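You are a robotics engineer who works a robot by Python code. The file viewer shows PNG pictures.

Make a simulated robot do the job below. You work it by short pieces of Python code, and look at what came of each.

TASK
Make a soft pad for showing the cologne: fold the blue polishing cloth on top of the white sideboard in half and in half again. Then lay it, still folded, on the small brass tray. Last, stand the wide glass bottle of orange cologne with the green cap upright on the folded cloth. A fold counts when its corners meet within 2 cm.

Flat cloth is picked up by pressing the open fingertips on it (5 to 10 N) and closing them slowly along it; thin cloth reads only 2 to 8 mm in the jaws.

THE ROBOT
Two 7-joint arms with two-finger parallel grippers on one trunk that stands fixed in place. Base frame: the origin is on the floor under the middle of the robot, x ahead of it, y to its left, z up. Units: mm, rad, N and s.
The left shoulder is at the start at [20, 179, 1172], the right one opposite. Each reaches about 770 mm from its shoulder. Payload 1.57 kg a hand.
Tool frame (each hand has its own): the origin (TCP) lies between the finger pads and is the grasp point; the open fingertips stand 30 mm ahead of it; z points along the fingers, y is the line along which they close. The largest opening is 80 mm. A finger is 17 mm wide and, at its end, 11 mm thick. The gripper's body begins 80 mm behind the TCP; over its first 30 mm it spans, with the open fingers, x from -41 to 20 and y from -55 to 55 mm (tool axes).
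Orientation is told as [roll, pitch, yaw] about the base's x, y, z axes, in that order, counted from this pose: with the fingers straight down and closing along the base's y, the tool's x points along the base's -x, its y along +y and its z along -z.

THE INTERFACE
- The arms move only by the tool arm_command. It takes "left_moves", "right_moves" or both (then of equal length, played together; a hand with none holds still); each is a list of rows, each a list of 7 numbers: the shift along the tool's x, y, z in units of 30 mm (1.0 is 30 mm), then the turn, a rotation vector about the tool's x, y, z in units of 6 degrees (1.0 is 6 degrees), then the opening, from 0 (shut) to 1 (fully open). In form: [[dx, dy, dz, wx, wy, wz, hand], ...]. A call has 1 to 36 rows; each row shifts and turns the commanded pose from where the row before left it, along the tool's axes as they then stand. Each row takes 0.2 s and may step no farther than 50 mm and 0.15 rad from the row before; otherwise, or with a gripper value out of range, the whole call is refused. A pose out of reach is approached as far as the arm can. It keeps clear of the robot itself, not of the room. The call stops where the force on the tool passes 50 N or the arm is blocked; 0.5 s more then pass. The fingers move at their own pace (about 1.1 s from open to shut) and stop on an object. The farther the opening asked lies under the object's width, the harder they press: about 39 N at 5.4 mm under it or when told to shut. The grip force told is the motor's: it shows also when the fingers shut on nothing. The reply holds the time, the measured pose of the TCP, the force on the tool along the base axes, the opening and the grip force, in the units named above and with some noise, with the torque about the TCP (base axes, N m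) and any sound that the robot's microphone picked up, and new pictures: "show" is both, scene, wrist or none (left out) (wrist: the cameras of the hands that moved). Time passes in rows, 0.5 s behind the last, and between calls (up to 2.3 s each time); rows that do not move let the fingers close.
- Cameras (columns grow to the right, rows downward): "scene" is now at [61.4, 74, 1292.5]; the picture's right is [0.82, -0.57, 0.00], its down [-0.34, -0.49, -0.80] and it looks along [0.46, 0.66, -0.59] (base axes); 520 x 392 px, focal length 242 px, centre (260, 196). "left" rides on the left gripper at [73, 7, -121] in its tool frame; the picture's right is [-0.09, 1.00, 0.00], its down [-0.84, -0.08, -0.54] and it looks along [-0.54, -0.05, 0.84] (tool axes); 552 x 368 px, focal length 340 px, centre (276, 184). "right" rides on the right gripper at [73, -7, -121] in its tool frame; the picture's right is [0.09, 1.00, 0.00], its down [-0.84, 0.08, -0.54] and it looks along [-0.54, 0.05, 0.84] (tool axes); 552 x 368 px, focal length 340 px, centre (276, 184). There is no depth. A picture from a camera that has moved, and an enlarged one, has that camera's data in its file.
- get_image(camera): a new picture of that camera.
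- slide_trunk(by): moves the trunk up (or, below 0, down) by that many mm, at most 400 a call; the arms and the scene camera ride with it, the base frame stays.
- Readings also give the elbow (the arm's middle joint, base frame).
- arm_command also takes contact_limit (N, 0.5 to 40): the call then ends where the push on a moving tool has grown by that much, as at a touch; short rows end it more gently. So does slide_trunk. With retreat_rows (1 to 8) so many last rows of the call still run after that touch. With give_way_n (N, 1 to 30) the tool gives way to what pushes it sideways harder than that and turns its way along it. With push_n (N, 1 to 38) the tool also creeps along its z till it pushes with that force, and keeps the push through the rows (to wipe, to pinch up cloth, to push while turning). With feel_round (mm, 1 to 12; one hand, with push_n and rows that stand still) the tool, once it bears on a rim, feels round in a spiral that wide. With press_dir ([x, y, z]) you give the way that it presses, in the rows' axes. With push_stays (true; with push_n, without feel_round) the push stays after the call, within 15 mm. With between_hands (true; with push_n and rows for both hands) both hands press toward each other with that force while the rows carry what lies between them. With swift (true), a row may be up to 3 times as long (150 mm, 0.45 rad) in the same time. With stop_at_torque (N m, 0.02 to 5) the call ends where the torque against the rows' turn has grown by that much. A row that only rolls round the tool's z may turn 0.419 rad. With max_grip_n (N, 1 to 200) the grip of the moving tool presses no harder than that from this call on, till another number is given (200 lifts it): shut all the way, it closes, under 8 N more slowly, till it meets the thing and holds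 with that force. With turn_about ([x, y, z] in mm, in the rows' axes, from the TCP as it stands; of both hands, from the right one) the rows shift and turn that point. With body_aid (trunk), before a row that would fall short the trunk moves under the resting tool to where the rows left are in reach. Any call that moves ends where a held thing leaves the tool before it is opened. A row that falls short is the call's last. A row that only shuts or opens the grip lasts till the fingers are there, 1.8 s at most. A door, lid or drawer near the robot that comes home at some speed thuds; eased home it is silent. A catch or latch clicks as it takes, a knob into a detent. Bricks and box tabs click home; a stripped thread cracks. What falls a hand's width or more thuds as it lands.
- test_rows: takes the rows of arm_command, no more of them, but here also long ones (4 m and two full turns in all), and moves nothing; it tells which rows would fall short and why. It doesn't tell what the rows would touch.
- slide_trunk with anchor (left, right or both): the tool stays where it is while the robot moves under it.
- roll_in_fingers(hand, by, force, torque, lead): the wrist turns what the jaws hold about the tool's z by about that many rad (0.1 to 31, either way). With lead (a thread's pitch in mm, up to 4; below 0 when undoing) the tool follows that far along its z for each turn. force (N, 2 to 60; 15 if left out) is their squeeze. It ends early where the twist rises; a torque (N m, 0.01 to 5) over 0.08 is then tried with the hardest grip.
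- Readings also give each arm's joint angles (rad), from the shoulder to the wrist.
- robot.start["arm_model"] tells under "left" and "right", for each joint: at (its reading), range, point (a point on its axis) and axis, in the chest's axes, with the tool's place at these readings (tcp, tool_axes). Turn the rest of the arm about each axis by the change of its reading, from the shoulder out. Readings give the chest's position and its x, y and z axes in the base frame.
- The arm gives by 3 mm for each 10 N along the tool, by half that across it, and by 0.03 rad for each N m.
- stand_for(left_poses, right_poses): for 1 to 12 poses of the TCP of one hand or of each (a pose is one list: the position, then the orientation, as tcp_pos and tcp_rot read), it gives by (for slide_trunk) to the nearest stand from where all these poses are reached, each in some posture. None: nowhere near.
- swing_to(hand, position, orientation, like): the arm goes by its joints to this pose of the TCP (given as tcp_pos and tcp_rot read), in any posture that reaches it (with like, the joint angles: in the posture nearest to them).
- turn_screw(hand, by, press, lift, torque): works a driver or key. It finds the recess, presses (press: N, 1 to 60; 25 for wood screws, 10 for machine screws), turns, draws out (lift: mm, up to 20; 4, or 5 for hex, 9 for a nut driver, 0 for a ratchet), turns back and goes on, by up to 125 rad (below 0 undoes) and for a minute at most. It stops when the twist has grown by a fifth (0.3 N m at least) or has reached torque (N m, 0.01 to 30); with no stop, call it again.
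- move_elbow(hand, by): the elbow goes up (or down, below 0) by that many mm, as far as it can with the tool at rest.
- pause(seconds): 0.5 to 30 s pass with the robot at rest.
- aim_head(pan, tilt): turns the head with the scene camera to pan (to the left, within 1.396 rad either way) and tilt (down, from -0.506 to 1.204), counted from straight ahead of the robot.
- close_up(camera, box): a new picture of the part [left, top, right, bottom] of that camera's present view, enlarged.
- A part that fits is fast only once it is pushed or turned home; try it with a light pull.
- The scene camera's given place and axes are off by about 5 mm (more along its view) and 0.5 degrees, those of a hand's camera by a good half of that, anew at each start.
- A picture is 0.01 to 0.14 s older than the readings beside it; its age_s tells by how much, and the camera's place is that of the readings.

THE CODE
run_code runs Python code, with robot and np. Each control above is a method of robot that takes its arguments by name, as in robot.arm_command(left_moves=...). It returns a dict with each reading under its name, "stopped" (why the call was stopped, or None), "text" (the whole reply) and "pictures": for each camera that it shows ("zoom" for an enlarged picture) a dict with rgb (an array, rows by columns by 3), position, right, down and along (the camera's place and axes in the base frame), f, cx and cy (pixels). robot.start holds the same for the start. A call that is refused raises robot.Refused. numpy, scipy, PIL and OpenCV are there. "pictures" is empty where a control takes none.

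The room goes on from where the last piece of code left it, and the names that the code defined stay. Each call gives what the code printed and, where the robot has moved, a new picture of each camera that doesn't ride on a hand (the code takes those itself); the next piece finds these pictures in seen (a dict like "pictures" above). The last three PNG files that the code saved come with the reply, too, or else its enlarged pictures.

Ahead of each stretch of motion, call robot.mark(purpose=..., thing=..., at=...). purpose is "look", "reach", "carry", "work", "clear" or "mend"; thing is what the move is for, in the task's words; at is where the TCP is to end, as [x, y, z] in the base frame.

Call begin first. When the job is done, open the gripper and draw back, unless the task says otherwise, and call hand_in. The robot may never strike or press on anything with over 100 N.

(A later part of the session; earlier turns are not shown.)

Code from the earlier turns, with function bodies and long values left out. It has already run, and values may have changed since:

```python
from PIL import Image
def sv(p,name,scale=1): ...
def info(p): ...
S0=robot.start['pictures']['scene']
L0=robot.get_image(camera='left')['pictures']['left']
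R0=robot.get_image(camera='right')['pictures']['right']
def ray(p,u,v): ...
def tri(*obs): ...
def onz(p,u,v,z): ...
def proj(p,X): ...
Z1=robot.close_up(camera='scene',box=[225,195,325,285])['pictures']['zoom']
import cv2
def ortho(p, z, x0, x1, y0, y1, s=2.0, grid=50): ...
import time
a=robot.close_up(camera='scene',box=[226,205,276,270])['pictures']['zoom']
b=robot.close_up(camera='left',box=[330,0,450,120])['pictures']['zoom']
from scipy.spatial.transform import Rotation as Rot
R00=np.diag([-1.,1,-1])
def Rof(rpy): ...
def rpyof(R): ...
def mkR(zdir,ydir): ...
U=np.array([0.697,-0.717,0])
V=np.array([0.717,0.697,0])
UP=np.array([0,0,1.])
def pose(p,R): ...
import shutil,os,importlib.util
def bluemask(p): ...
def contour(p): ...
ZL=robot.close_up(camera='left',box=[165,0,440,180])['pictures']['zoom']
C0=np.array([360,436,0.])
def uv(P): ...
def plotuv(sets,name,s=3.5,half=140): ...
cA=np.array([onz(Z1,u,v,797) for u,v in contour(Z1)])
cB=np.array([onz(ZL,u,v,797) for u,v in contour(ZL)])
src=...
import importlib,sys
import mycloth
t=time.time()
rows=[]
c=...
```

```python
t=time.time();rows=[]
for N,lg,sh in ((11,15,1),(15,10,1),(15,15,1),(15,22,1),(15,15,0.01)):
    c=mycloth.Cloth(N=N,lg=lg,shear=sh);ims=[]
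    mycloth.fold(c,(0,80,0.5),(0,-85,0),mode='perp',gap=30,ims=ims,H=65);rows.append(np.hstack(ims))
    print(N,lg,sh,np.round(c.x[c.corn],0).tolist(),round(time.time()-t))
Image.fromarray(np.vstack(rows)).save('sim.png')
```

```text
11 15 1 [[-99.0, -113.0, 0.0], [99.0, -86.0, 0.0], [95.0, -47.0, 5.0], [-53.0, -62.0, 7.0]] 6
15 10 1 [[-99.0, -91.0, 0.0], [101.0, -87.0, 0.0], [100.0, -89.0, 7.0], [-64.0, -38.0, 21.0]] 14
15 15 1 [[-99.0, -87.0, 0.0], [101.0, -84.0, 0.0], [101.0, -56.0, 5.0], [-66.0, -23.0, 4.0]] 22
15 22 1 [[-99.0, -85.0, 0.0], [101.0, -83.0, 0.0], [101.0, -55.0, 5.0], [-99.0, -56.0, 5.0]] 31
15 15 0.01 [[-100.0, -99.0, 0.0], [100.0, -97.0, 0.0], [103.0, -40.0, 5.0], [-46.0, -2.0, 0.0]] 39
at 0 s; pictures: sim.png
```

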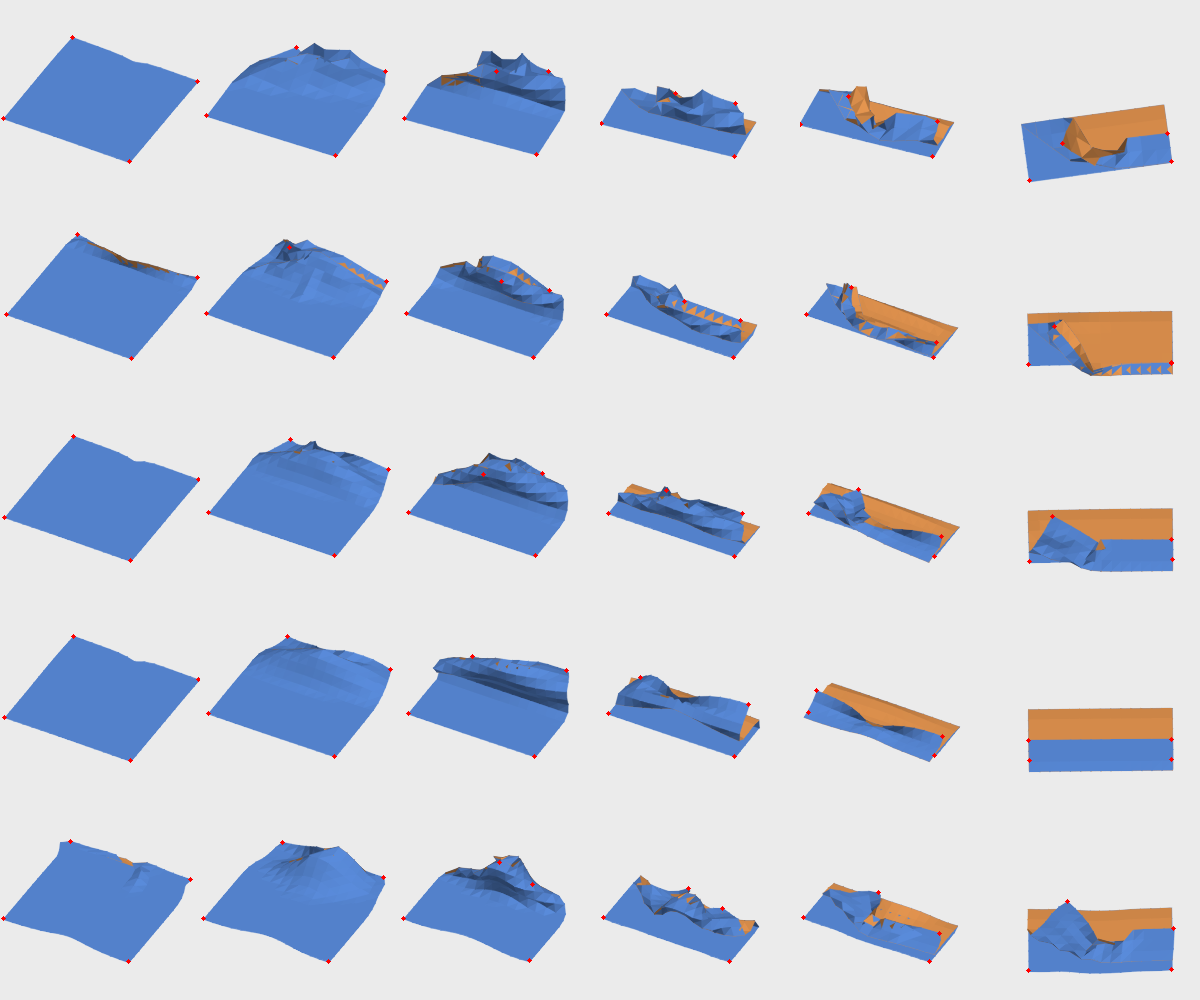

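```python
src2=r'''
from mycloth import *
def bary(c,X,Y):
    N=c.N;L=c.h*(N-1);a=(np.clip(X,-L/2,L/2)+L/2)/c.h;b=(np.clip(Y,-L/2,L/2)+L/2)/c.h
    i=min(int(a),N-2);j=min(int(b),N-2);p=a-i;q=b-j;w=np.zeros(N*N);I=lambda i,j:i*N+j
    A,B,C,D=I(i,j),I(i+1,j),I(i+1,j+1),I(i,j+1)
    if p>=q:w[[A,B,C]]=1-p,p-q,q
    else:w[[A,D,C]]=1-q,q-p,p
    return w
def under(c,pt):
    # barycentric weights of all layers under the xy point
    x=c.x[:,:2];T=c.T;a=x[T[:,0]];e1=x[T[:,1]]-a;e2=x[T[:,2]]-a;r=pt[:2]-a
    det=e1[:,0]*e2[:,1]-e1[:,1]*e2[:,0];det[abs(det)<1e-6]=1e-6
    p=(r[:,0]*e2[:,1]-r[:,1]*e2[:,0])/det;q=(e1[:,0]*r[:,1]-e1[:,1]*r[:,0])/det
    out=[];seen=[]
    for t in np.nonzero((p>=-1e-6)&(q>=-1e-6)&(p+q<=1+1e-6))[0]:
        w=np.zeros(len(x));w[T[t]]=1-p[t]-q[t],p[t],q[t];m=w@c.x0
        if all(np.linalg.norm(m-s)>5 for s in seen): out.append(w);seen.append(m)
    return out
def pinch(c,P,R,gap,g1=4):
    Wa=[];loc=[];sd=[]
    for s in (-1,1):
        for x in (-7,7):
            for w in under(c,P+R@np.array([x,s*gap/2,0])):
                Wa.append(w);q=(w@c.x-P)@R;q[1]=0;loc.append(q);sd.append(s)
    c.att=(np.array(Wa),np.array(loc),np.array(sd))
    mid=(c.x-P)@R;b=np.exp(-(mid[:,0]/60)**2)*np.clip(np.cos(np.pi*np.clip(mid[:,1]/gap,-.5,.5)),0,1)
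    c.x[:,2]+=5*b;c.v[:,2]+=200*b
    W=c.W;c.W=W*0;Ws=c.Ws;c.Ws=Ws*0
    far=np.array([0,0,0.])
    c.run(0.5,lambda a:(P,R,gap+(g1-gap)*a))
    c.W=W;c.Ws=Ws
    q=(c.Ws@c.x-P)@R;i=np.nonzero((abs(q[:,0])<9)&(abs(q[:,1])<9)&(q[:,2]<-5))[0]
    if len(i):
        i=i[np.argsort(q[i,2])[:4]];l=q[i].copy();l[:,1]=0
        c.att=(np.vstack([c.att[0],c.W[i]*1]),np.vstack([c.att[1],l]),np.r_[c.att[2],np.zeros(len(i))])
def follow(c,way,d,mode,g1=4,ims=None,speed=130,release=True,view=(0.5,0.7)):
    # way: list of (xyz,tilt)
    for (p0,t0),(p1,t1) in zip(way[:-1],way[1:]):
        p0=np.array(p0,float);p1=np.array(p1,float)
        c.run(max(np.linalg.norm(p1-p0)/speed,abs(t1-t0)/1.5),lambda a:(p0+(p1-p0)*a,handR(t0+(t1-t0)*a,mode,d),g1))
        if ims is not None: ims.append(c.draw(170,*view))
    if release:
        P=p1;R=handR(t1,mode,d);c.att=None
        c.run(0.2,lambda a:(P,R,g1+16*a));c.run(0.4,lambda a:(P-R[:,2]*60*a,R,g1+16));c.run(0.3)
        if ims is not None: ims.append(c.draw(170,az=0,el=1.55))
def err1(c):
    x=c.x[c.corn];return [round(float(np.linalg.norm(x[0]-x[3]))),round(float(np.linalg.norm(x[1]-x[2])))]
'''
open('mycloth2.py','w').write(src2)
import mycloth2; importlib.reload(mycloth2)
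from mycloth2 import pinch,follow,err1,handR,Cloth
t=time.time();rows=[];d=(0,-1,0)
PAR=((11,15,1),(15,10,1),(15,15,1),(15,22,1),(15,15,0.01))
for N,lg,sh in PAR:
    c=Cloth(N=N,lg=lg,shear=sh);ims=[]
    P=np.array([0,0,0.]);pinch(c,P,handR(0,'perp',d),70);ims.append(c.draw(170))
    follow(c,[(P,0),((0,0,40),0),((0,0,85),0),((0,-25,70),0.3),((0,-55,35),0.6),((0,-85,10),0.8)],d,'perp',ims=ims);rows.append(np.hstack(ims))
    print(N,lg,sh,err1(c),np.round(c.x[c.corn],0).tolist(),round(time.time()-t))
Image.fromarray(np.vstack(rows)).save('sim.png')
```

```text
11 15 1 [3, 16] [[-92.0, -17.0, -0.0], [62.0, -31.0, 2.0], [63.0, -15.0, 1.0], [-94.0, -17.0, 2.0]] 7
15 10 1 [17, 71] [[-52.0, -15.0, 6.0], [66.0, -39.0, -0.0], [14.0, 9.0, 0.0], [-39.0, -5.0, 3.0]] 15
15 15 1 [2, 3] [[-87.0, -1.0, 0.0], [111.0, -27.0, 0.0], [111.0, -27.0, 2.0], [-87.0, -1.0, 2.0]] 23
15 22 1 [28, 28] [[-104.0, -55.0, 0.0], [95.0, -31.0, 0.0], [92.0, -4.0, 0.0], [-106.0, -27.0, 0.0]] 32
15 15 0.01 [110, 105] [[-59.0, -77.0, 0.0], [42.0, -71.0, 0.0], [34.0, 34.0, 0.0], [-36.0, 31.0, 0.0]] 40
at 0 s; pictures: sim.png
```

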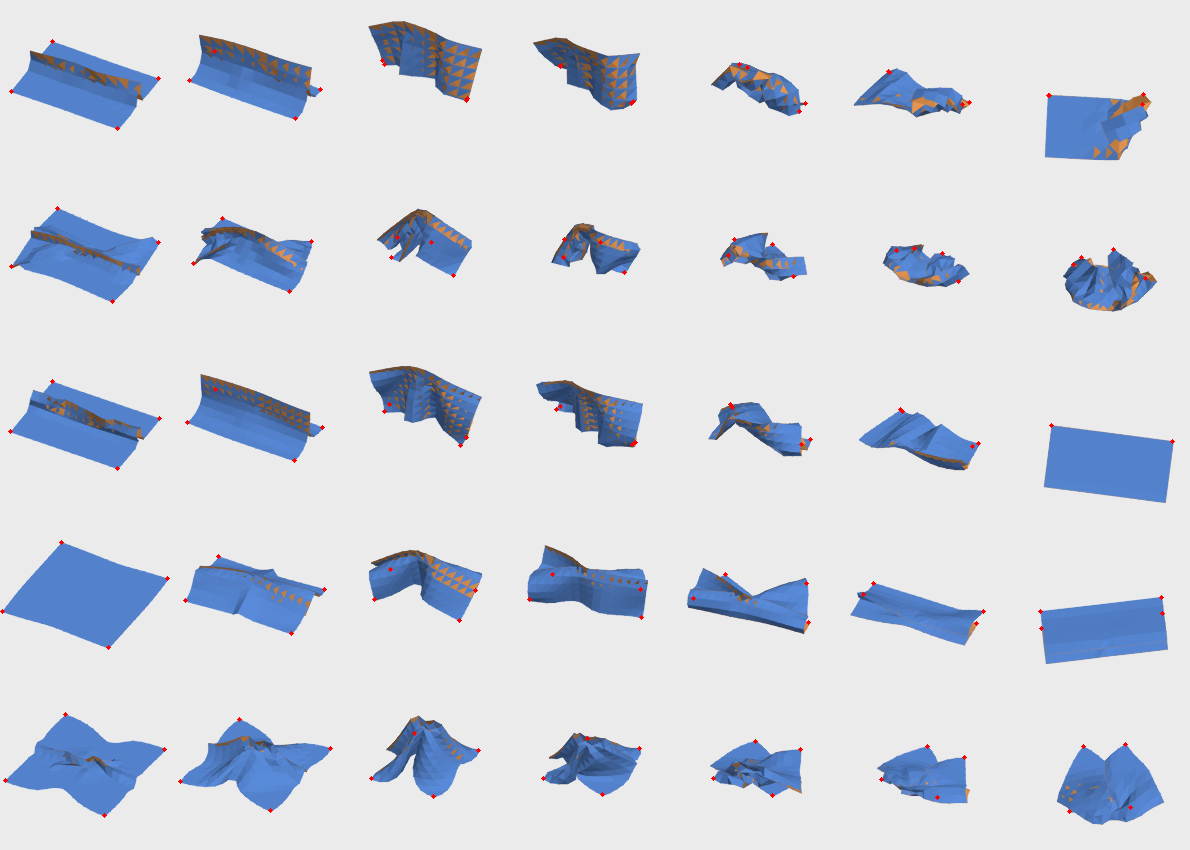

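```python
t=time.time();rows=[];d=(0,-1,0)
for N,lg,sh in PAR:
    c=Cloth(N=N,lg=lg,shear=sh);ims=[]
    P=np.array([0,83,0.]);pinch(c,P,handR(0,'perp',d),32);ims.append(c.draw(170))
    follow(c,[(P,0),((0,55,45),0.2),((0,10,80),0.5),((0,-35,70),0.8),((0,-70,40),0.9),((0,-88,10),0.9)],d,'perp',ims=ims);rows.append(np.hstack(ims))
    print(N,lg,sh,err1(c),np.round(c.x[c.corn],0).tolist(),round(time.time()-t))
Image.fromarray(np.vstack(rows)).save('sim.png');rows=[]
for N,lg,sh in PAR:
    c=Cloth(N=N,lg=lg,shear=sh);ims=[]
    P=np.array([0,83,0.]);pinch(c,P,handR(0,'perp',d),32);ims.append(c.draw(170))
    follow(c,[(P,0),((0,55,20),0.6),((0,10,28),1.0),((0,-35,28),1.0),((0,-70,22),1.0),((0,-88,10),1.0)],d,'perp',ims=ims);rows.append(np.hstack(ims))
    print(N,lg,sh,err1(c),np.round(c.x[c.corn],0).tolist(),round(time.time()-t))
Image.fromarray(np.vstack(rows)).save('sim2.png')
```

```text
11 15 1 [62, 5] [[-101.0, -95.0, -0.0], [99.0, -90.0, 0.0], [99.0, -90.0, 5.0], [-74.0, -40.0, 5.0]] 6
15 10 1 [104, 12] [[-100.0, -93.0, 0.0], [100.0, -91.0, 3.0], [96.0, -81.0, 8.0], [-40.0, -8.0, 5.0]] 14
15 15 1 [104, 29] [[-100.0, -93.0, 0.0], [100.0, -90.0, -0.0], [98.0, -119.0, 0.0], [-39.0, -8.0, 5.0]] 22
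15 22 1 [28, 28] [[-100.0, -100.0, 0.0], [100.0, -92.0, 0.0], [101.0, -120.0, 0.0], [-98.0, -128.0, 0.0]] 31
15 15 0.01 [105, 51] [[-100.0, -97.0, 0.0], [100.0, -96.0, 0.0], [91.0, -46.0, 5.0], [-29.0, -21.0, 15.0]] 38
11 15 1 [126, 40] [[-95.0, -144.0, 0.0], [104.0, -119.0, 0.0], [99.0, -79.0, 5.0], [-30.0, -37.0, 16.0]] 44
15 10 1 [147, 43] [[-97.0, -138.0, 0.0], [103.0, -118.0, 0.0], [98.0, -76.0, 2.0], [3.0, -30.0, 7.0]] 50
15 15 1 [20, 22] [[-100.0, -103.0, -0.0], [101.0, -98.0, 0.0], [100.0, -120.0, -0.0], [-100.0, -124.0, 0.0]] 57
15 22 1 [3, 3] [[-100.0, -117.0, 0.0], [100.0, -114.0, 0.0], [100.0, -114.0, 2.0], [-100.0, -117.0, 2.0]] 64
15 15 0.01 [97, 57] [[-100.0, -97.0, 0.0], [100.0, -96.0, 0.0], [96.0, -39.0, 5.0], [-29.0, -30.0, 5.0]] 72
at 0 s; pictures: sim.png, sim2.png
```

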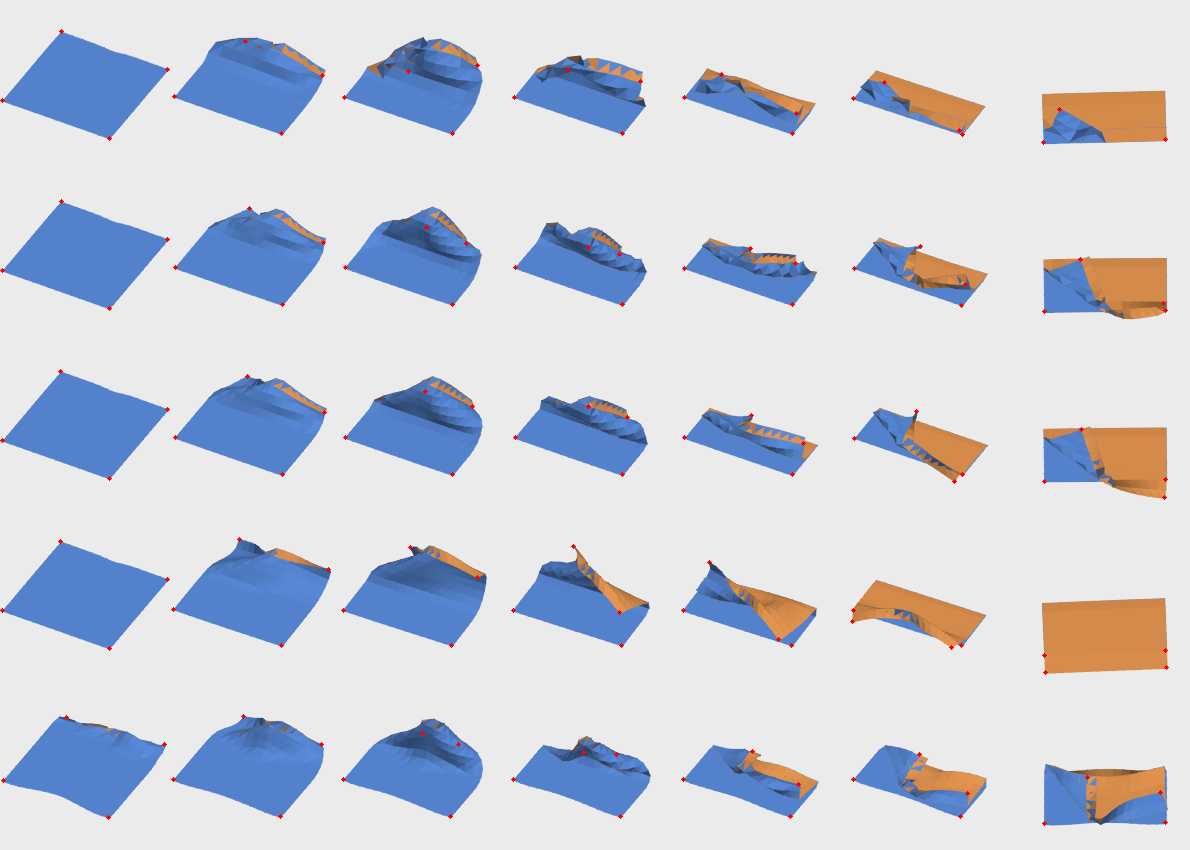

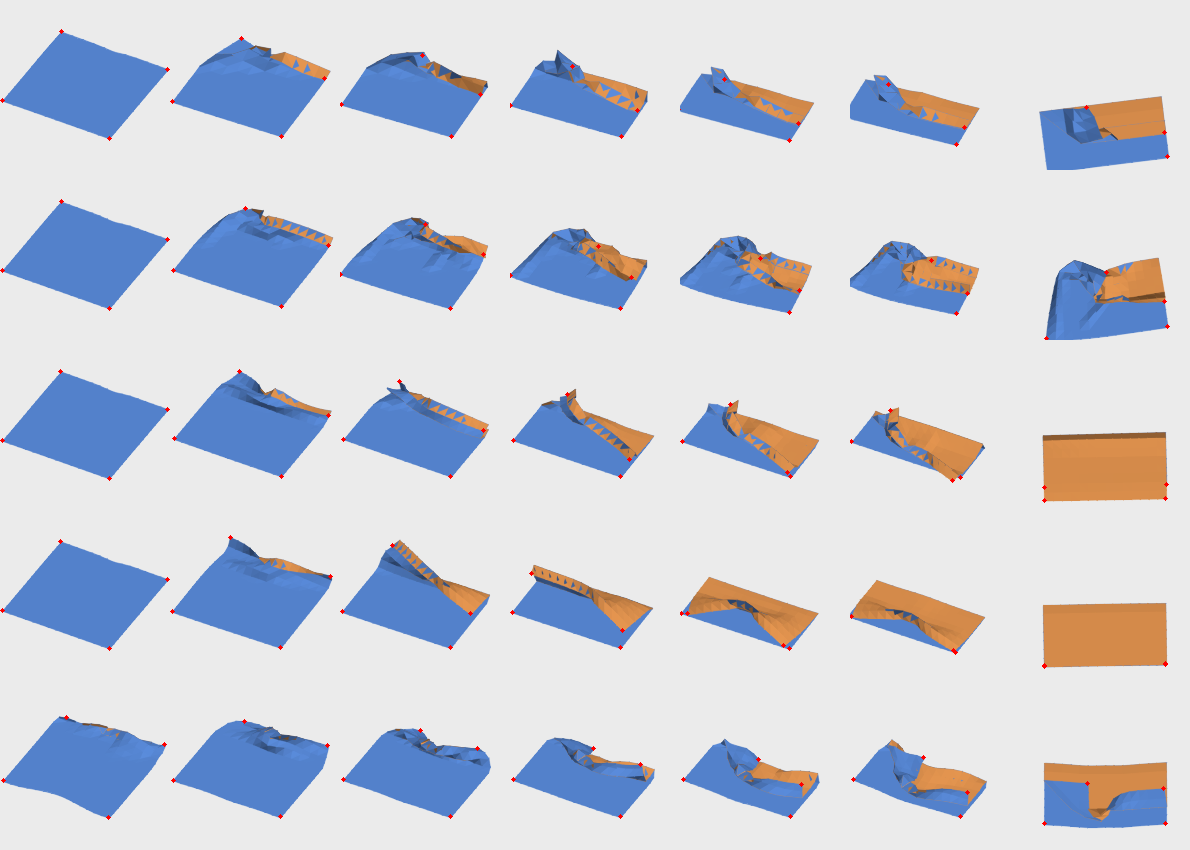

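```python
from scipy.optimize import least_squares
AM=robot.start['arm_model']
def fk(side,q,chz=1171.6,full=False):
    m=AM[side];R=np.eye(3);t=np.zeros(3);pts=[]
    for i in range(7):
        p=np.array(m['point'][i]);a=np.array(m['axis'][i]);a=a/np.linalg.norm(a)
        pts.append(R@p+t)
        Ri=Rot.from_rotvec(a*(q[i]-m['at'][i])).as_matrix()
        t=t+R@(p-Ri@p);R=R@Ri
    off=np.array([-1.3,-0.4,chz])
    P=R@np.array(m['tcp'])+t+off;RR=R@np.array(m['tool_axes']).T
    return (P,RR,np.array(pts)+off) if full else (P,RR)
def ik(side,P,R,chz,q0=None,margin=0.03):
    m=AM[side];lo,hi=np.array(m['range']).T
    q0=np.clip(np.array(m['at'] if q0 is None else q0),lo+margin+1e-3,hi-margin-1e-3)
    def res(q):
        p,r=fk(side,q,chz);return np.r_[p-P,200*Rot.from_matrix(r@R.T).as_rotvec(),0.3*(q-q0)]
    s=least_squares(res,q0,bounds=(lo+margin,hi-margin),max_nfev=60)
    return s.x,np.linalg.norm(s.fun[:6])
def W(u,v,z): return C0+U*u+V*v+UP*z
def tiltR(az,tilt,flip=False):
    # fingers lean toward azimuth az (deg, base), closing axis level; hand camera on the near side
    h=np.array([np.cos(np.radians(az)),np.sin(np.radians(az)),0]);t=np.radians(tilt)
    y=np.cross(UP,h)*(-1 if flip else 1)
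    return mkR(-UP*np.cos(t)+h*np.sin(t),y)
t0=time.time()
for az in (44,65,90):
  for t in (25,30,35,45):
    R=tiltR(az,t);P=W(82,-84,797)-30*R[:,2]
    out=[]
    for dz in (0,-60,-120,-180):
        q,e=ik('right',P,R,1171.6+dz);out.append(round(e,1))
    print(az,t,out,np.round(q,2),robot.stand_for(right_poses=[pose(P,R)])['text'][:60])
print(time.time()-t0)
```

```text
44 25 [np.float64(21.3), np.float64(18.8), np.float64(18.2), np.float64(18.1)] [ 1.64 -0.37 -1.57  1.28 -1.86  1.23 -2.2 ] by: None
44 30 [np.float64(11.4), np.float64(9.3), np.float64(9.0), np.float64(9.1)] [ 1.61 -0.37 -1.57  1.33 -1.97  1.23 -2.14] by: None
44 35 [np.float64(2.1), np.float64(0.3), np.float64(0.5), np.float64(0.9)] [ 1.58 -0.37 -1.57  1.38 -2.09  1.25 -2.07] by: -200.0
44 45 [np.float64(0.0), np.float64(0.0), np.float64(0.0), np.float64(0.0)] [ 1.48 -0.31 -1.59  1.56 -2.38  1.25 -1.92] by: -100.0
65 25 [np.float64(10.2), np.float64(6.2), np.float64(4.7), np.float64(4.5)] [ 1.64 -0.37 -1.57  1.18 -1.69  1.16 -2.69] by: -100.0
65 30 [np.float64(0.0), np.float64(0.0), np.float64(0.0), np.float64(0.0)] [ 1.49 -0.33 -1.44  1.27 -1.93  1.23 -2.66] by: -100.0
65 35 [np.float64(0.0), np.float64(0.0), np.float64(0.0), np.float64(0.0)] [ 1.47 -0.27 -1.46  1.39 -2.01  1.15 -2.58] by: -200.0
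65 45 [np.float64(0.0), np.float64(0.0), np.float64(0.0), np.float64(0.0)] [ 1.41 -0.16 -1.51  1.57 -2.21  1.02 -2.43] by: -100.0
90 25 [np.float64(37.3), np.float64(34.4), np.float64(34.8), np.float64(37.2)] [ 1.7  -0.3  -1.66  1.28 -1.57  1.01 -2.97] by: -100.0
90 30 [np.float64(31.3), np.float64(29.3), np.float64(29.9), np.float64(32.1)] [ 1.7  -0.25 -1.69  1.34 -1.57  0.9  -2.97] by: -100.0
90 35 [np.float64(26.5), np.float64(24.9), np.float64(25.5), np.float64(27.7)] [ 1.7  -0.2  -1.72  1.39 -1.57  0.79 -2.97] by: -200.0
90 45 [np.float64(19.2), np.float64(17.3), np.float64(17.8), np.float64(20.0)] [ 1.71 -0.12 -1.82  1.48 -1.57  0.52 -2.97] by: -200.0
9.792383432388306
at 0 s; pictures: scene
```

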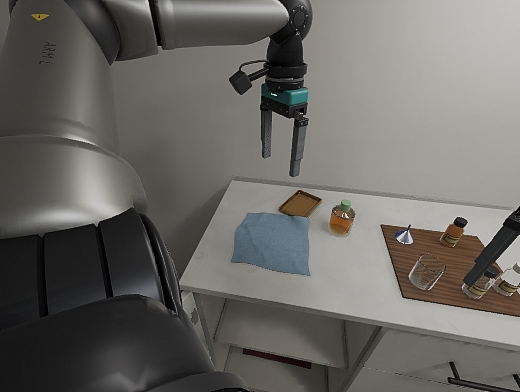

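```python
src3=r'''
from mycloth2 import *
from scipy.spatial.transform import Rotation as Rot
class C3(Cloth):
    def __init__(s,**k):
        super().__init__(**k);s.atts={};s.lift=None;s.box=True
    def run(s,Tm,hands=None):
        dt=s.dt;n=int(Tm/dt);H=[]
        for it in range(n):
            if s.c%12==0: s.upd()
            s.c+=1
            x,v=s.x,s.v
            d=s.D@x;l=np.sqrt(dot(d,d));d/=l[:,None]
            f=s.k*((l-s.l0)+1.5e-4*dot(s.D@v,d))
            F=-(s.Dt@(d*f[:,None]))-s.Q@(x+2e-3*v)-12*v;F[:,2]-=G
            if s.lift is not None and it<0.6*n: F[:,2]+=s.lift
            if s.pairs is not None:
                J,Jt,nn=s.pairs;pen=s.th-dot(J@x,nn);rv=J@v;vn=dot(rv,nn)
                fn=np.where(pen>0,np.maximum(1.5e5*pen-150*vn,0),0);vt=rv-nn*vn[:,None];sp_=np.sqrt(dot(vt,vt))+1e-9
                F+=Jt@(nn*fn[:,None]-vt*np.minimum(s.muc*fn/sp_,600)[:,None])
            if hands is not None and it%12==0:
                H=[];X=s.Ws@x
                for P,R,gap in hands(it/n):
                    q=(X-P)@R;near=np.nonzero((abs(q[:,0])<12)&(abs(q[:,1])<gap/2+14)&(q[:,2]<3))[0];H.append((P,R,gap,s.W[near]))
            for hi,(P,R,gap,Wn) in enumerate(H):
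                if len(Wn) and s.box:
                    q=(Wn@x-P)@R;ay=abs(q[:,1]);sy=np.sign(q[:,1])
                    pens=np.stack([8.5-abs(q[:,0]),ay-(gap/2-1),gap/2+11-ay,-q[:,2]-1],1);k=pens.argmin(1);pm=np.maximum(pens.min(1),0)
                    fl=np.zeros_like(q);fl[:,0]=(k==0)*np.sign(q[:,0]);fl[:,1]=((k==2)*1.-(k==1))*sy;fl[:,2]=(k==3)
                    F+=Wn.T@((fl*(pm*5e4)[:,None])@R.T)
                if hi in s.atts:
                    Wa,loc,sd=s.atts[hi];tg=P+(loc+np.outer(sd*gap/2,[0,1,0]))@R.T
                    F+=Wa.T@(1e5*(tg-Wa@x)-60*(Wa@v))
            v=v+dt*F
            dz=np.maximum(-(x[:,2]/dt+v[:,2]),0);v[:,2]+=dz
            sv=np.sqrt(v[:,0]**2+v[:,1]**2)+1e-12;v[:,:2]*=np.maximum(0,1-s.mu*dz/sv)[:,None]
            s.v=v;s.x=x+dt*v
def pinchN(c,hs,gap,g1=4,shift=None):
    c.lift=np.zeros(len(c.x))
    if shift is None: shift=[np.zeros(3)]*len(hs)
    for hi,(P,R) in enumerate(hs):
        Wa=[];loc=[];sd=[];y=R[:,1];xx=np.cross(y,[0,0,1.])
        for s in (-1,1):
            for x in (-4,4):
                for w in under(c,P+xx*x+y*s*gap/2):
                    Wa.append(w);q=(w@c.x-P)@R;q[1]=0;loc.append(q);sd.append(s)
        c.atts[hi]=(np.array(Wa),np.array(loc),np.array(sd))
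        c.lift+=6*G*np.exp(-((c.x-P)@xx/25)**2)*np.clip(np.cos(np.pi*np.clip((c.x-P)@y/gap,-.5,.5)),0,1)
    c.box=False
    c.run(0.5,lambda a:[(P+sh*a,R,gap+(g1-gap)*a) for (P,R),sh in zip(hs,shift)]);c.lift=None;c.box=True
    out=[(P+sh,R) for (P,R),sh in zip(hs,shift)]
    for hi,(P,R) in enumerate(out):
        q=(c.Ws@c.x-P)@R;i=np.nonzero((abs(q[:,0])<9)&(abs(q[:,1])<7)&(q[:,2]<-5))[0]
        if len(i):
            i=i[np.argsort(q[i,2])[:2]];l=q[i].copy();l[:,1]=0;a=c.atts[hi]
            c.atts[hi]=(np.vstack([a[0],c.W[i]]),np.vstack([a[1],l]),np.r_[a[2],np.zeros(len(i))])
    return out
def followN(c,hs,way,ims=None,g1=4,speed=150,view=(0.9,0.45),open_to=30):
    # way: (offset xyz, extra rotvec)
    def at(o,r,g): return [(P+o,Rot.from_rotvec(r).as_matrix()@R,g) for P,R in hs]
    way=[(np.zeros(3),np.zeros(3))]+[(np.array(w[:3],float),np.array(list(w[3:]) or [0,0,0],float)) for w in way]
    for (p0,r0),(p1,r1) in zip(way[:-1],way[1:]):
        c.run(np.linalg.norm(p1-p0)/speed,lambda a:at(p0+(p1-p0)*a,r0+(r1-r0)*a,g1))
        if ims is not None: ims.append(draw2(c,*view))
    c.atts={}
    c.run(0.25,lambda a:at(p1,r1,g1+(open_to-g1)*a));c.run(0.4,lambda a:at(p1+np.array([0,0,60*a]),r1,open_to));c.run(0.3)
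    if ims is not None: ims.append(draw2(c,0,1.55))
def draw2(c,az,el):
    x=c.x;c.x=x-(x.max(0)+x.min(0))/2;im=c.draw(150,az,el);c.x=x;return im
def hR(az,tilt):
    h=np.array([np.cos(np.radians(az)),np.sin(np.radians(az)),0]);t=np.radians(tilt);up=np.array([0,0,1.])
    y=np.cross(up,h);z=-up*np.cos(t)+h*np.sin(t);return np.stack([np.cross(y,z),y,z],1)
'''
open('mycloth3.py','w').write(src3)
import mycloth3; importlib.reload(mycloth3)
from mycloth3 import C3,pinchN,followN,hR,draw2
t=time.time()
for name,hs,sh in (('P',[(np.array([-78,-86,0.]),hR(70,0)),(np.array([78,-86,0.]),hR(110,30))],[np.array([13.,0,0]),np.array([-13.,0,0])]),
                   ('Q',[(np.array([-88,-79,0.]),hR(0,0)),(np.array([88,-79,0.]),hR(0,0))],None)):
  rows=[]
  for N,lg,s_ in ((11,15,1),(15,10,1),(15,15,1),(15,15,0.01)):
    c=C3(N=N,lg=lg,shear=s_);ims=[]
    h2=pinchN(c,hs,32,shift=sh);ims.append(draw2(c,0.5,0.7))
    followN(c,h2,[(0,40,90),(0,40,200),(0,-20,190),(0,50,130),(0,75,85),(0,35,50),(0,-5,5)],ims=ims);rows.append(np.hstack(ims))
    print(name,N,lg,s_,err1(c),np.round(c.x[c.corn],0).tolist(),round(time.time()-t))
  Image.fromarray(np.vstack(rows)).save('sim%s.png'%name)
```

```text
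P 11 15 1 [40, 42] [[-102.0, -94.0, 0.0], [70.0, -104.0, 0.0], [99.0, -75.0, -0.0], [-100.0, -54.0, 0.0]] 13
P 15 10 1 [45, 15] [[-73.0, -69.0, 0.0], [67.0, -67.0, 11.0], [73.0, -76.0, 0.0], [-75.0, -24.0, 0.0]] 30
P 15 15 1 [29, 34] [[-111.0, -91.0, 0.0], [61.0, -87.0, 18.0], [89.0, -87.0, -0.0], [-109.0, -62.0, 0.0]] 47
P 15 15 0.01 [57, 56] [[-100.0, -101.0, 0.0], [100.0, -111.0, 0.0], [104.0, -55.0, 0.0], [-95.0, -44.0, 0.0]] 61
Q 11 15 1 [3, 5] [[-100.0, -86.0, 2.0], [100.0, -85.0, 3.0], [99.0, -89.0, 0.0], [-101.0, -86.0, 0.0]] 73
Q 15 10 1 [22, 24] [[-99.0, -75.0, 4.0], [93.0, -75.0, 5.0], [100.0, -98.0, 0.0], [-100.0, -97.0, 0.0]] 89
Q 15 15 1 [3, 3] [[-100.0, -97.0, 3.0], [99.0, -99.0, 3.0], [100.0, -99.0, 0.0], [-101.0, -97.0, 0.0]] 102
Q 15 15 0.01 [43, 25] [[-100.0, -101.0, 0.0], [82.0, -68.0, 8.0], [106.0, -67.0, -0.0], [-94.0, -58.0, 0.0]] 115
at 0 s; pictures: simP.png, simQ.png
```

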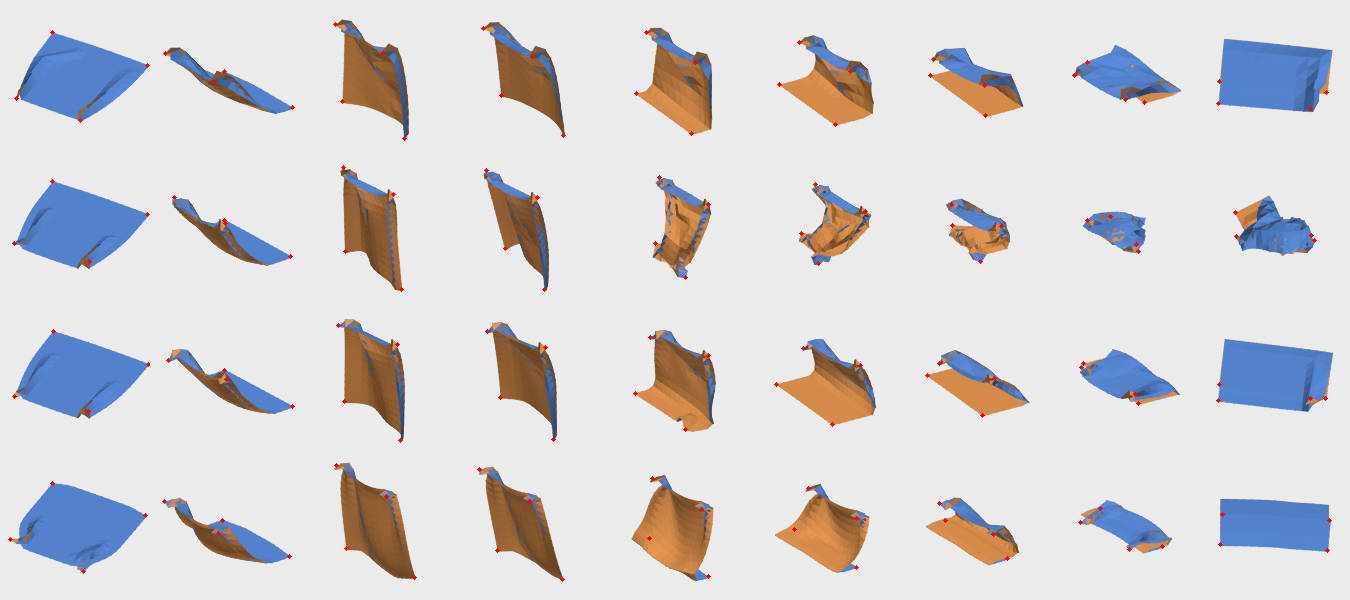

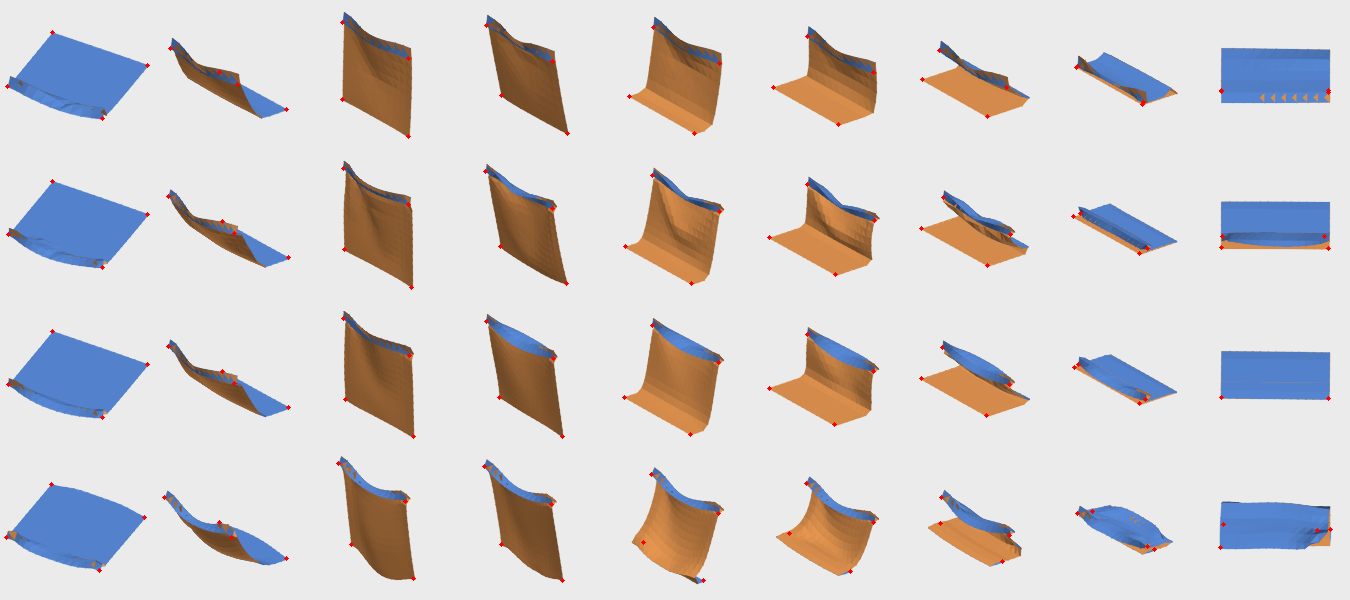

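```python
t=time.time();rows=[];SAVE={}
for N,lg,s_ in ((11,8,1),(14,10,1),(15,15,1),(15,10,0.01)):
    c=C3(N=N,lg=lg,shear=s_);ims=[]
    hs=[(np.array([0,78,0.]),hR(90,0)),(np.array([0,-78,0.]),hR(90,10))]
    h2=pinchN(c,hs,44);ims.append(draw2(c,0.5,0.7))
    followN(c,h2,[(0,0,50),(0,0,100),(25,0,75,0,0.3,0),(60,0,35,0,0.6,0),(95,0,8,0,0.7,0)],ims=ims,view=(0.5,0.5),open_to=20)
    e1=err1(c);x=c.x[c.corn];print(N,lg,s_,np.round(x,0).tolist(),round(time.time()-t))
    import copy;SAVE[(N,lg,s_)]=copy.deepcopy(c)
    m=(c.x.max(0)+c.x.min(0))/2;m[2]=0
    h2=pinchN(c,[(m,hR(0,0))],56);ims2=[draw2(c,1.1,0.7)]
    followN(c,h2,[(0,0,50),(0,0,100),(0,25,75,-0.3,0,0),(0,60,35,-0.6,0,0),(0,95,10,-0.7,0,0)],ims=ims2,view=(1.1,0.5),open_to=24,g1=8)
    print('   ',np.round(c.x[c.corn],0).tolist(),round(time.time()-t))
    rows+= [np.hstack(ims),np.hstack(ims2)]
Image.fromarray(np.vstack(rows)).save('sim.png')
```

```text
11 8 1 [[19.0, -100.0, 2.0], [19.0, -100.0, 0.0], [18.0, 100.0, 0.0], [18.0, 100.0, 2.0]] 7
    [[37.0, 19.0, 0.0], [36.0, 18.0, 2.0], [26.0, 23.0, 0.0], [24.0, 55.0, -0.0]] 13
14 10 1 [[15.0, -99.0, -0.0], [19.0, -101.0, 0.0], [16.0, 98.0, 0.0], [15.0, 100.0, 2.0]] 21
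    [[-13.0, 36.0, 0.0], [3.0, 28.0, 0.0], [16.0, 27.0, -0.0], [25.0, 58.0, 0.0]] 29
15 15 1 [[17.0, -100.0, 2.0], [17.0, -100.0, 0.0], [16.0, 100.0, 0.0], [17.0, 99.0, 2.0]] 38
    [[23.0, 28.0, 6.0], [26.0, 22.0, 3.0], [30.0, 22.0, 1.0], [25.0, 30.0, -0.0]] 47
15 10 0.01 [[14.0, -101.0, 2.0], [16.0, -97.0, -0.0], [16.0, 101.0, 0.0], [13.0, 98.0, -0.0]] 55
    [[21.0, 14.0, 3.0], [23.0, 6.0, 0.0], [35.0, 10.0, 0.0], [31.0, 15.0, 0.0]] 64
at 0 s; pictures: sim.png
```

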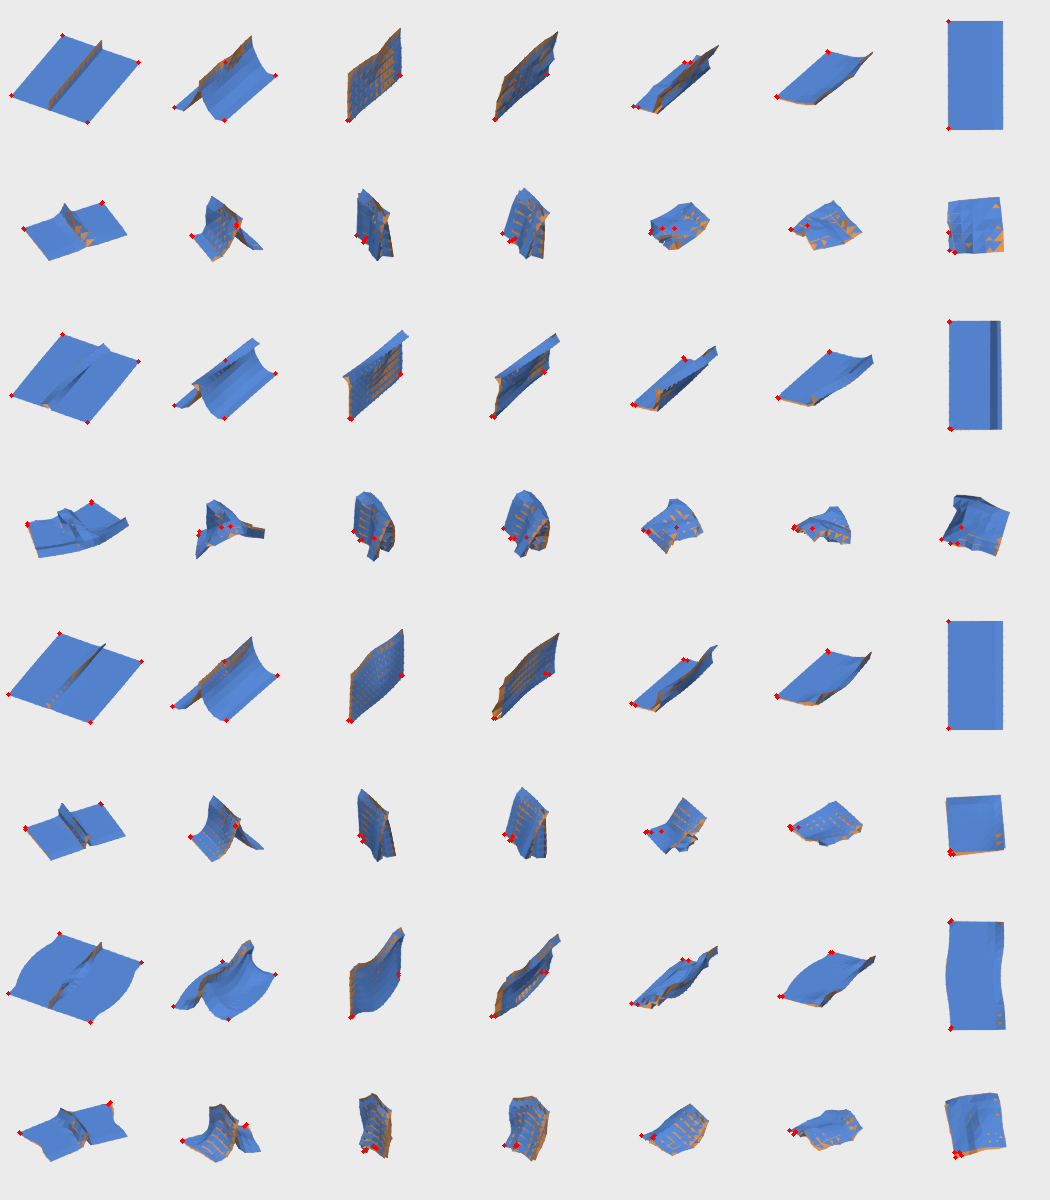

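```python
def handV(tilt,roll,yaw=0,flip=False):
    # fingers lean toward +V by tilt, wrist leans toward +U by roll; closing along U
    R=tiltR(44.2+yaw,tilt,flip);ax=Rot.from_euler('z',yaw,degrees=True).apply(V)
    return Rot.from_rotvec(ax*np.radians(roll)).as_matrix()@R
print(np.round(handV(0,30)[:,2]@U,2))
for u0 in (40,70,100,130):
  for t in (10,20,30,40):
    R=handV(t,0);P=W(u0,-150,797)-30*R[:,2]
    out=[]
    for dz in (0,-100):
        q,e=ik('right',P,R,1171.6+dz);out.append(float(round(e,1)))
    print(u0,t,out,np.round(q,2),robot.stand_for(right_poses=[pose(P,R)])['text'][:60])
print('beaker rim',tri((S0,431,264),(R0,580/1.6,355/1.6)))
print('funnel',tri((S0,411,225),(L0,285/1.6,456/1.6)))
for n,p in dict(beaker=tri((S0,431,264),(R0,580/1.6,355/1.6))[0],funnel=tri((S0,411,225),(L0,285/1.6,456/1.6))[0],bottle=[541.2,361.2,895]).items(): print(n,uv(p))
print('front edge',uv(onz(L0,200/1.6,0,796)),uv(onz(L0,0,375/1.6,796)),uv(onz(S0,180,285,796)),uv(onz(S0,400,323,796)))
```

```text
-0.5
40 10 [35.7, 36.2] [ 1.39 -0.37 -1.57  1.38 -1.91  1.38 -2.16] by: None
40 20 [16.1, 19.1] [ 1.32 -0.37 -1.57  1.48 -2.12  1.4  -2.07] by: None
40 30 [0.0, 4.4] [ 1.21 -0.37 -1.57  1.57 -2.39  1.46 -2.  ] by: -100.0
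40 40 [0.0, 0.0] [ 1.34 -0.35 -1.75  1.69 -2.49  1.34 -1.73] by: 0.0
70 10 [21.4, 20.5] [ 1.41 -0.37 -1.57  1.32 -1.88  1.41 -2.22] by: None
70 20 [1.0, 2.2] [ 1.35 -0.37 -1.57  1.42 -2.08  1.43 -2.11] by: -100.0
70 30 [0.0, 0.0] [ 1.37 -0.31 -1.66  1.6  -2.25  1.35 -1.93] by: -100.0
70 40 [0.0, 0.0] [ 1.4  -0.27 -1.77  1.75 -2.46  1.29 -1.72] by: 0.0
100 10 [8.2, 5.8] [ 1.43 -0.37 -1.57  1.25 -1.85  1.44 -2.29] by: -100.0
100 20 [0.0, 0.0] [ 1.39 -0.3  -1.59  1.45 -2.04  1.39 -2.14] by: -100.0
100 30 [0.0, 0.0] [ 1.41 -0.22 -1.68  1.65 -2.21  1.3  -1.94] by: 0.0
100 40 [0.0, 0.0] [ 1.41 -0.18 -1.77  1.79 -2.45  1.25 -1.75] by: 0.0
130 10 [0.0, 0.0] [ 1.4  -0.33 -1.53  1.24 -1.87  1.48 -2.35] by: -100.0
130 20 [0.0, 0.0] [ 1.39 -0.22 -1.57  1.49 -2.03  1.39 -2.19] by: -100.0
130 30 [0.0, 0.0] [ 1.44 -0.14 -1.69  1.68 -2.19  1.25 -1.98] by: 0.0
130 40 [0.0, 0.0] [ 1.42 -0.09 -1.77  1.83 -2.45  1.21 -1.8 ] by: 0.0
beaker rim (array([563. , 140.4, 859.4]), [3.2, 3.2])
funnel (array([658.3, 231.7, 852.1]), [2.6, 2.6])
beaker [353.4362 -60.4822]
funnel [354.3982  71.484 ]
bottle [179.928   77.7848]
front edge [  79.74845205 -179.39205637] [ 504.44136934 -176.6263592 ] [-191.81935615 -180.78405861] [ 282.35250204 -176.04341682]
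at 0 s; pictures: scene
```

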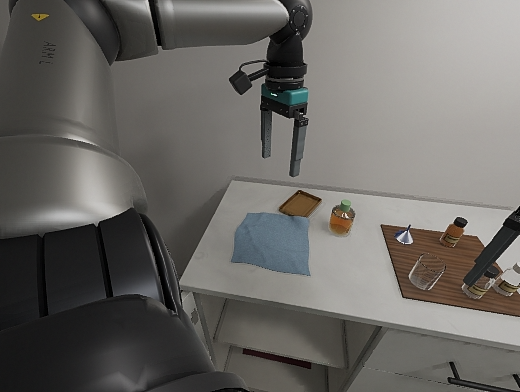

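```python
from scipy.spatial.transform import Slerp
from scipy.interpolate import PchipInterpolator
ST=dict(robot.start)
def cur(side,st=None):
    st=st or ST
    return np.array(st[side+'_tcp_pos'],float),Rof(st[side+'_tcp_rot'])
def rows_from(P0,R0_,seq):
    rows=[];P,R=P0,R0_
    for p,r,g in seq:
        d=R.T@(np.array(p)-P)/30;w=np.degrees(Rot.from_matrix(R.T@r).as_rotvec())/6
        rows.append([float(x) for x in (*d,*w,min(1,max(0,g/80)))]);P,R=np.array(p,float),r
    return rows
def tip(p,R): return np.array(p,float)-30*R[:,2]   # TCP for a fingertip point
ZT=796.
def key(u,v,h,R,g): return (tip(W(u,v,ZT+h),R),R,g)
for u0,tr,tl in ((90,25,10),(100,22,10)):
    Ls=[key(40,-45,0,handV(0,0),60),key(40+u0,-115,0,handV(0,0),60),key(u0,12,30,handV(tl,0),44),key(u0,12,0,handV(tl,0),44),key(u0-25,12,100,handV(tl,12),44),key(u0+70,12,8,handV(tl,32),44)]
    r0=cur('right')
    Rs=[(r0[0],r0[1],80)]*2+[key(u0,-150,30,handV(tr,0),44),key(u0,-150,0,handV(tr,0),44),key(u0-25,-150,100,handV(tr,12),44),key(u0+70,-150,8,handV(tr,32),44)]
    print(u0,robot.test_rows(left_moves=rows_from(*cur('left'),Ls),right_moves=rows_from(*cur('right'),Rs))['text'])
    for side,S in (('left',Ls),('right',Rs)):
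        q=None
        for p,r,g in S:
            q,e=ik(side,p,r,1171.6-60,q);print(side,np.round(q,2),round(e,1),np.round(fk(side,q,1111.6,True)[2][[3,5]]).tolist())
```

```text
90 left hand would fall short: row 6 (row 6: joint 1, 2 at its end (1 is at the shoulder); short by 84.0 mm and 0.209 rad; another posture of the arm reaches the last pose; with body_aid the robot looks for a place from which the rows are in reach)
left [-0.82  2.05  0.28  1.78  1.82 -0.94  1.16] 0.0 [[140.0, 434.0, 1188.0], [356.0, 376.0, 1036.0]]
left [-0.95  2.33  0.41  1.92  1.82 -0.83  1.53] 0.0 [[202.0, 383.0, 1212.0], [368.0, 263.0, 1036.0]]
left [-0.89  2.22  0.37  1.65  1.79 -0.89  1.24] 0.0 [[179.0, 404.0, 1207.0], [401.0, 351.0, 1062.0]]
left [-0.98  2.24  0.37  1.62  1.77 -0.82  1.27] 0.0 [[191.0, 401.0, 1194.0], [401.0, 351.0, 1032.0]]
left [-0.76  2.32  0.35  1.61  1.88 -1.18  1.18] 0.0 [[180.0, 384.0, 1244.0], [418.0, 334.0, 1127.0]]
left [-1.12  2.54  0.56  1.48  1.76 -1.2   1.36] 66.3 [[252.0, 332.0, 1198.0], [461.0, 247.0, 1048.0]]
right [ 1.66  0.17 -1.19  1.45 -1.52  1.97 -1.83] 0.0 [[308.0, -202.0, 1149.0], [399.0, 29.0, 1256.0]]
right [ 1.66  0.17 -1.19  1.45 -1.52  1.97 -1.83] 0.0 [[308.0, -202.0, 1149.0], [399.0, 29.0, 1256.0]]
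right [ 1.37 -0.29 -1.65  1.53 -2.15  1.34 -2.03] 0.0 [[284.0, -70.0, 1056.0], [242.0, 196.0, 1044.0]]
right [ 1.32 -0.29 -1.71  1.5  -2.2   1.29 -2.03] 0.0 [[281.0, -70.0, 1041.0], [242.0, 196.0, 1014.0]]
right [ 1.41 -0.24 -1.45  1.59 -2.    1.34 -2.05] 0.0 [[292.0, -83.0, 1071.0], [257.0, 182.0, 1109.0]]
right [ 1.08  0.13 -1.38  1.52 -1.83  1.   -2.53] 0.0 [[279.0, -191.0, 979.0], [372.0, 63.0, 988.0]]
100 left hand would fall short: row 6 (row 6: joint 1, 2 at its end (1 is at the shoulder); short by 90.0 mm and 0.227 rad; another posture of the arm reaches the last pose; with body_aid the robot looks for a place from which the rows are in reach)
left [-0.82  2.05  0.28  1.78  1.82 -0.94  1.16] 0.0 [[140.0, 434.0, 1188.0], [356.0, 376.0, 1036.0]]
left [-0.97  2.36  0.43  1.9   1.84 -0.83  1.54] 0.0 [[210.0, 376.0, 1212.0], [375.0, 256.0, 1036.0]]
left [-0.92  2.25  0.39  1.63  1.81 -0.89  1.25] 0.0 [[187.0, 398.0, 1208.0], [408.0, 344.0, 1062.0]]
left [-1.01  2.27  0.39  1.6   1.79 -0.82  1.27] 0.0 [[198.0, 395.0, 1194.0], [408.0, 344.0, 1032.0]]
left [-0.78  2.35  0.37  1.59  1.89 -1.18  1.18] 0.0 [[187.0, 378.0, 1244.0], [425.0, 326.0, 1127.0]]
left [-1.12  2.54  0.57  1.48  1.75 -1.19  1.36] 71.8 [[253.0, 332.0, 1198.0], [461.0, 244.0, 1051.0]]
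right [ 1.66  0.17 -1.19  1.45 -1.52  1.97 -1.83] 0.0 [[308.0, -202.0, 1149.0], [399.0, 29.0, 1256.0]]
right [ 1.66  0.17 -1.19  1.45 -1.52  1.97 -1.83] 0.0 [[308.0, -202.0, 1149.0], [399.0, 29.0, 1256.0]]
right [ 1.38 -0.28 -1.63  1.49 -2.08  1.35 -2.1 ] 0.0 [[285.0, -72.0, 1058.0], [258.0, 197.0, 1049.0]]
right [ 1.33 -0.28 -1.68  1.46 -2.13  1.3  -2.09] 0.0 [[282.0, -71.0, 1043.0], [258.0, 197.0, 1019.0]]
right [ 1.42 -0.23 -1.43  1.54 -1.94  1.36 -2.12] 0.0 [[293.0, -85.0, 1073.0], [273.0, 182.0, 1114.0]]
right [ 1.09  0.11 -1.34  1.44 -1.77  1.07 -2.62] 0.0 [[281.0, -185.0, 981.0], [389.0, 62.0, 993.0]]
at 0 s; pictures: scene
```

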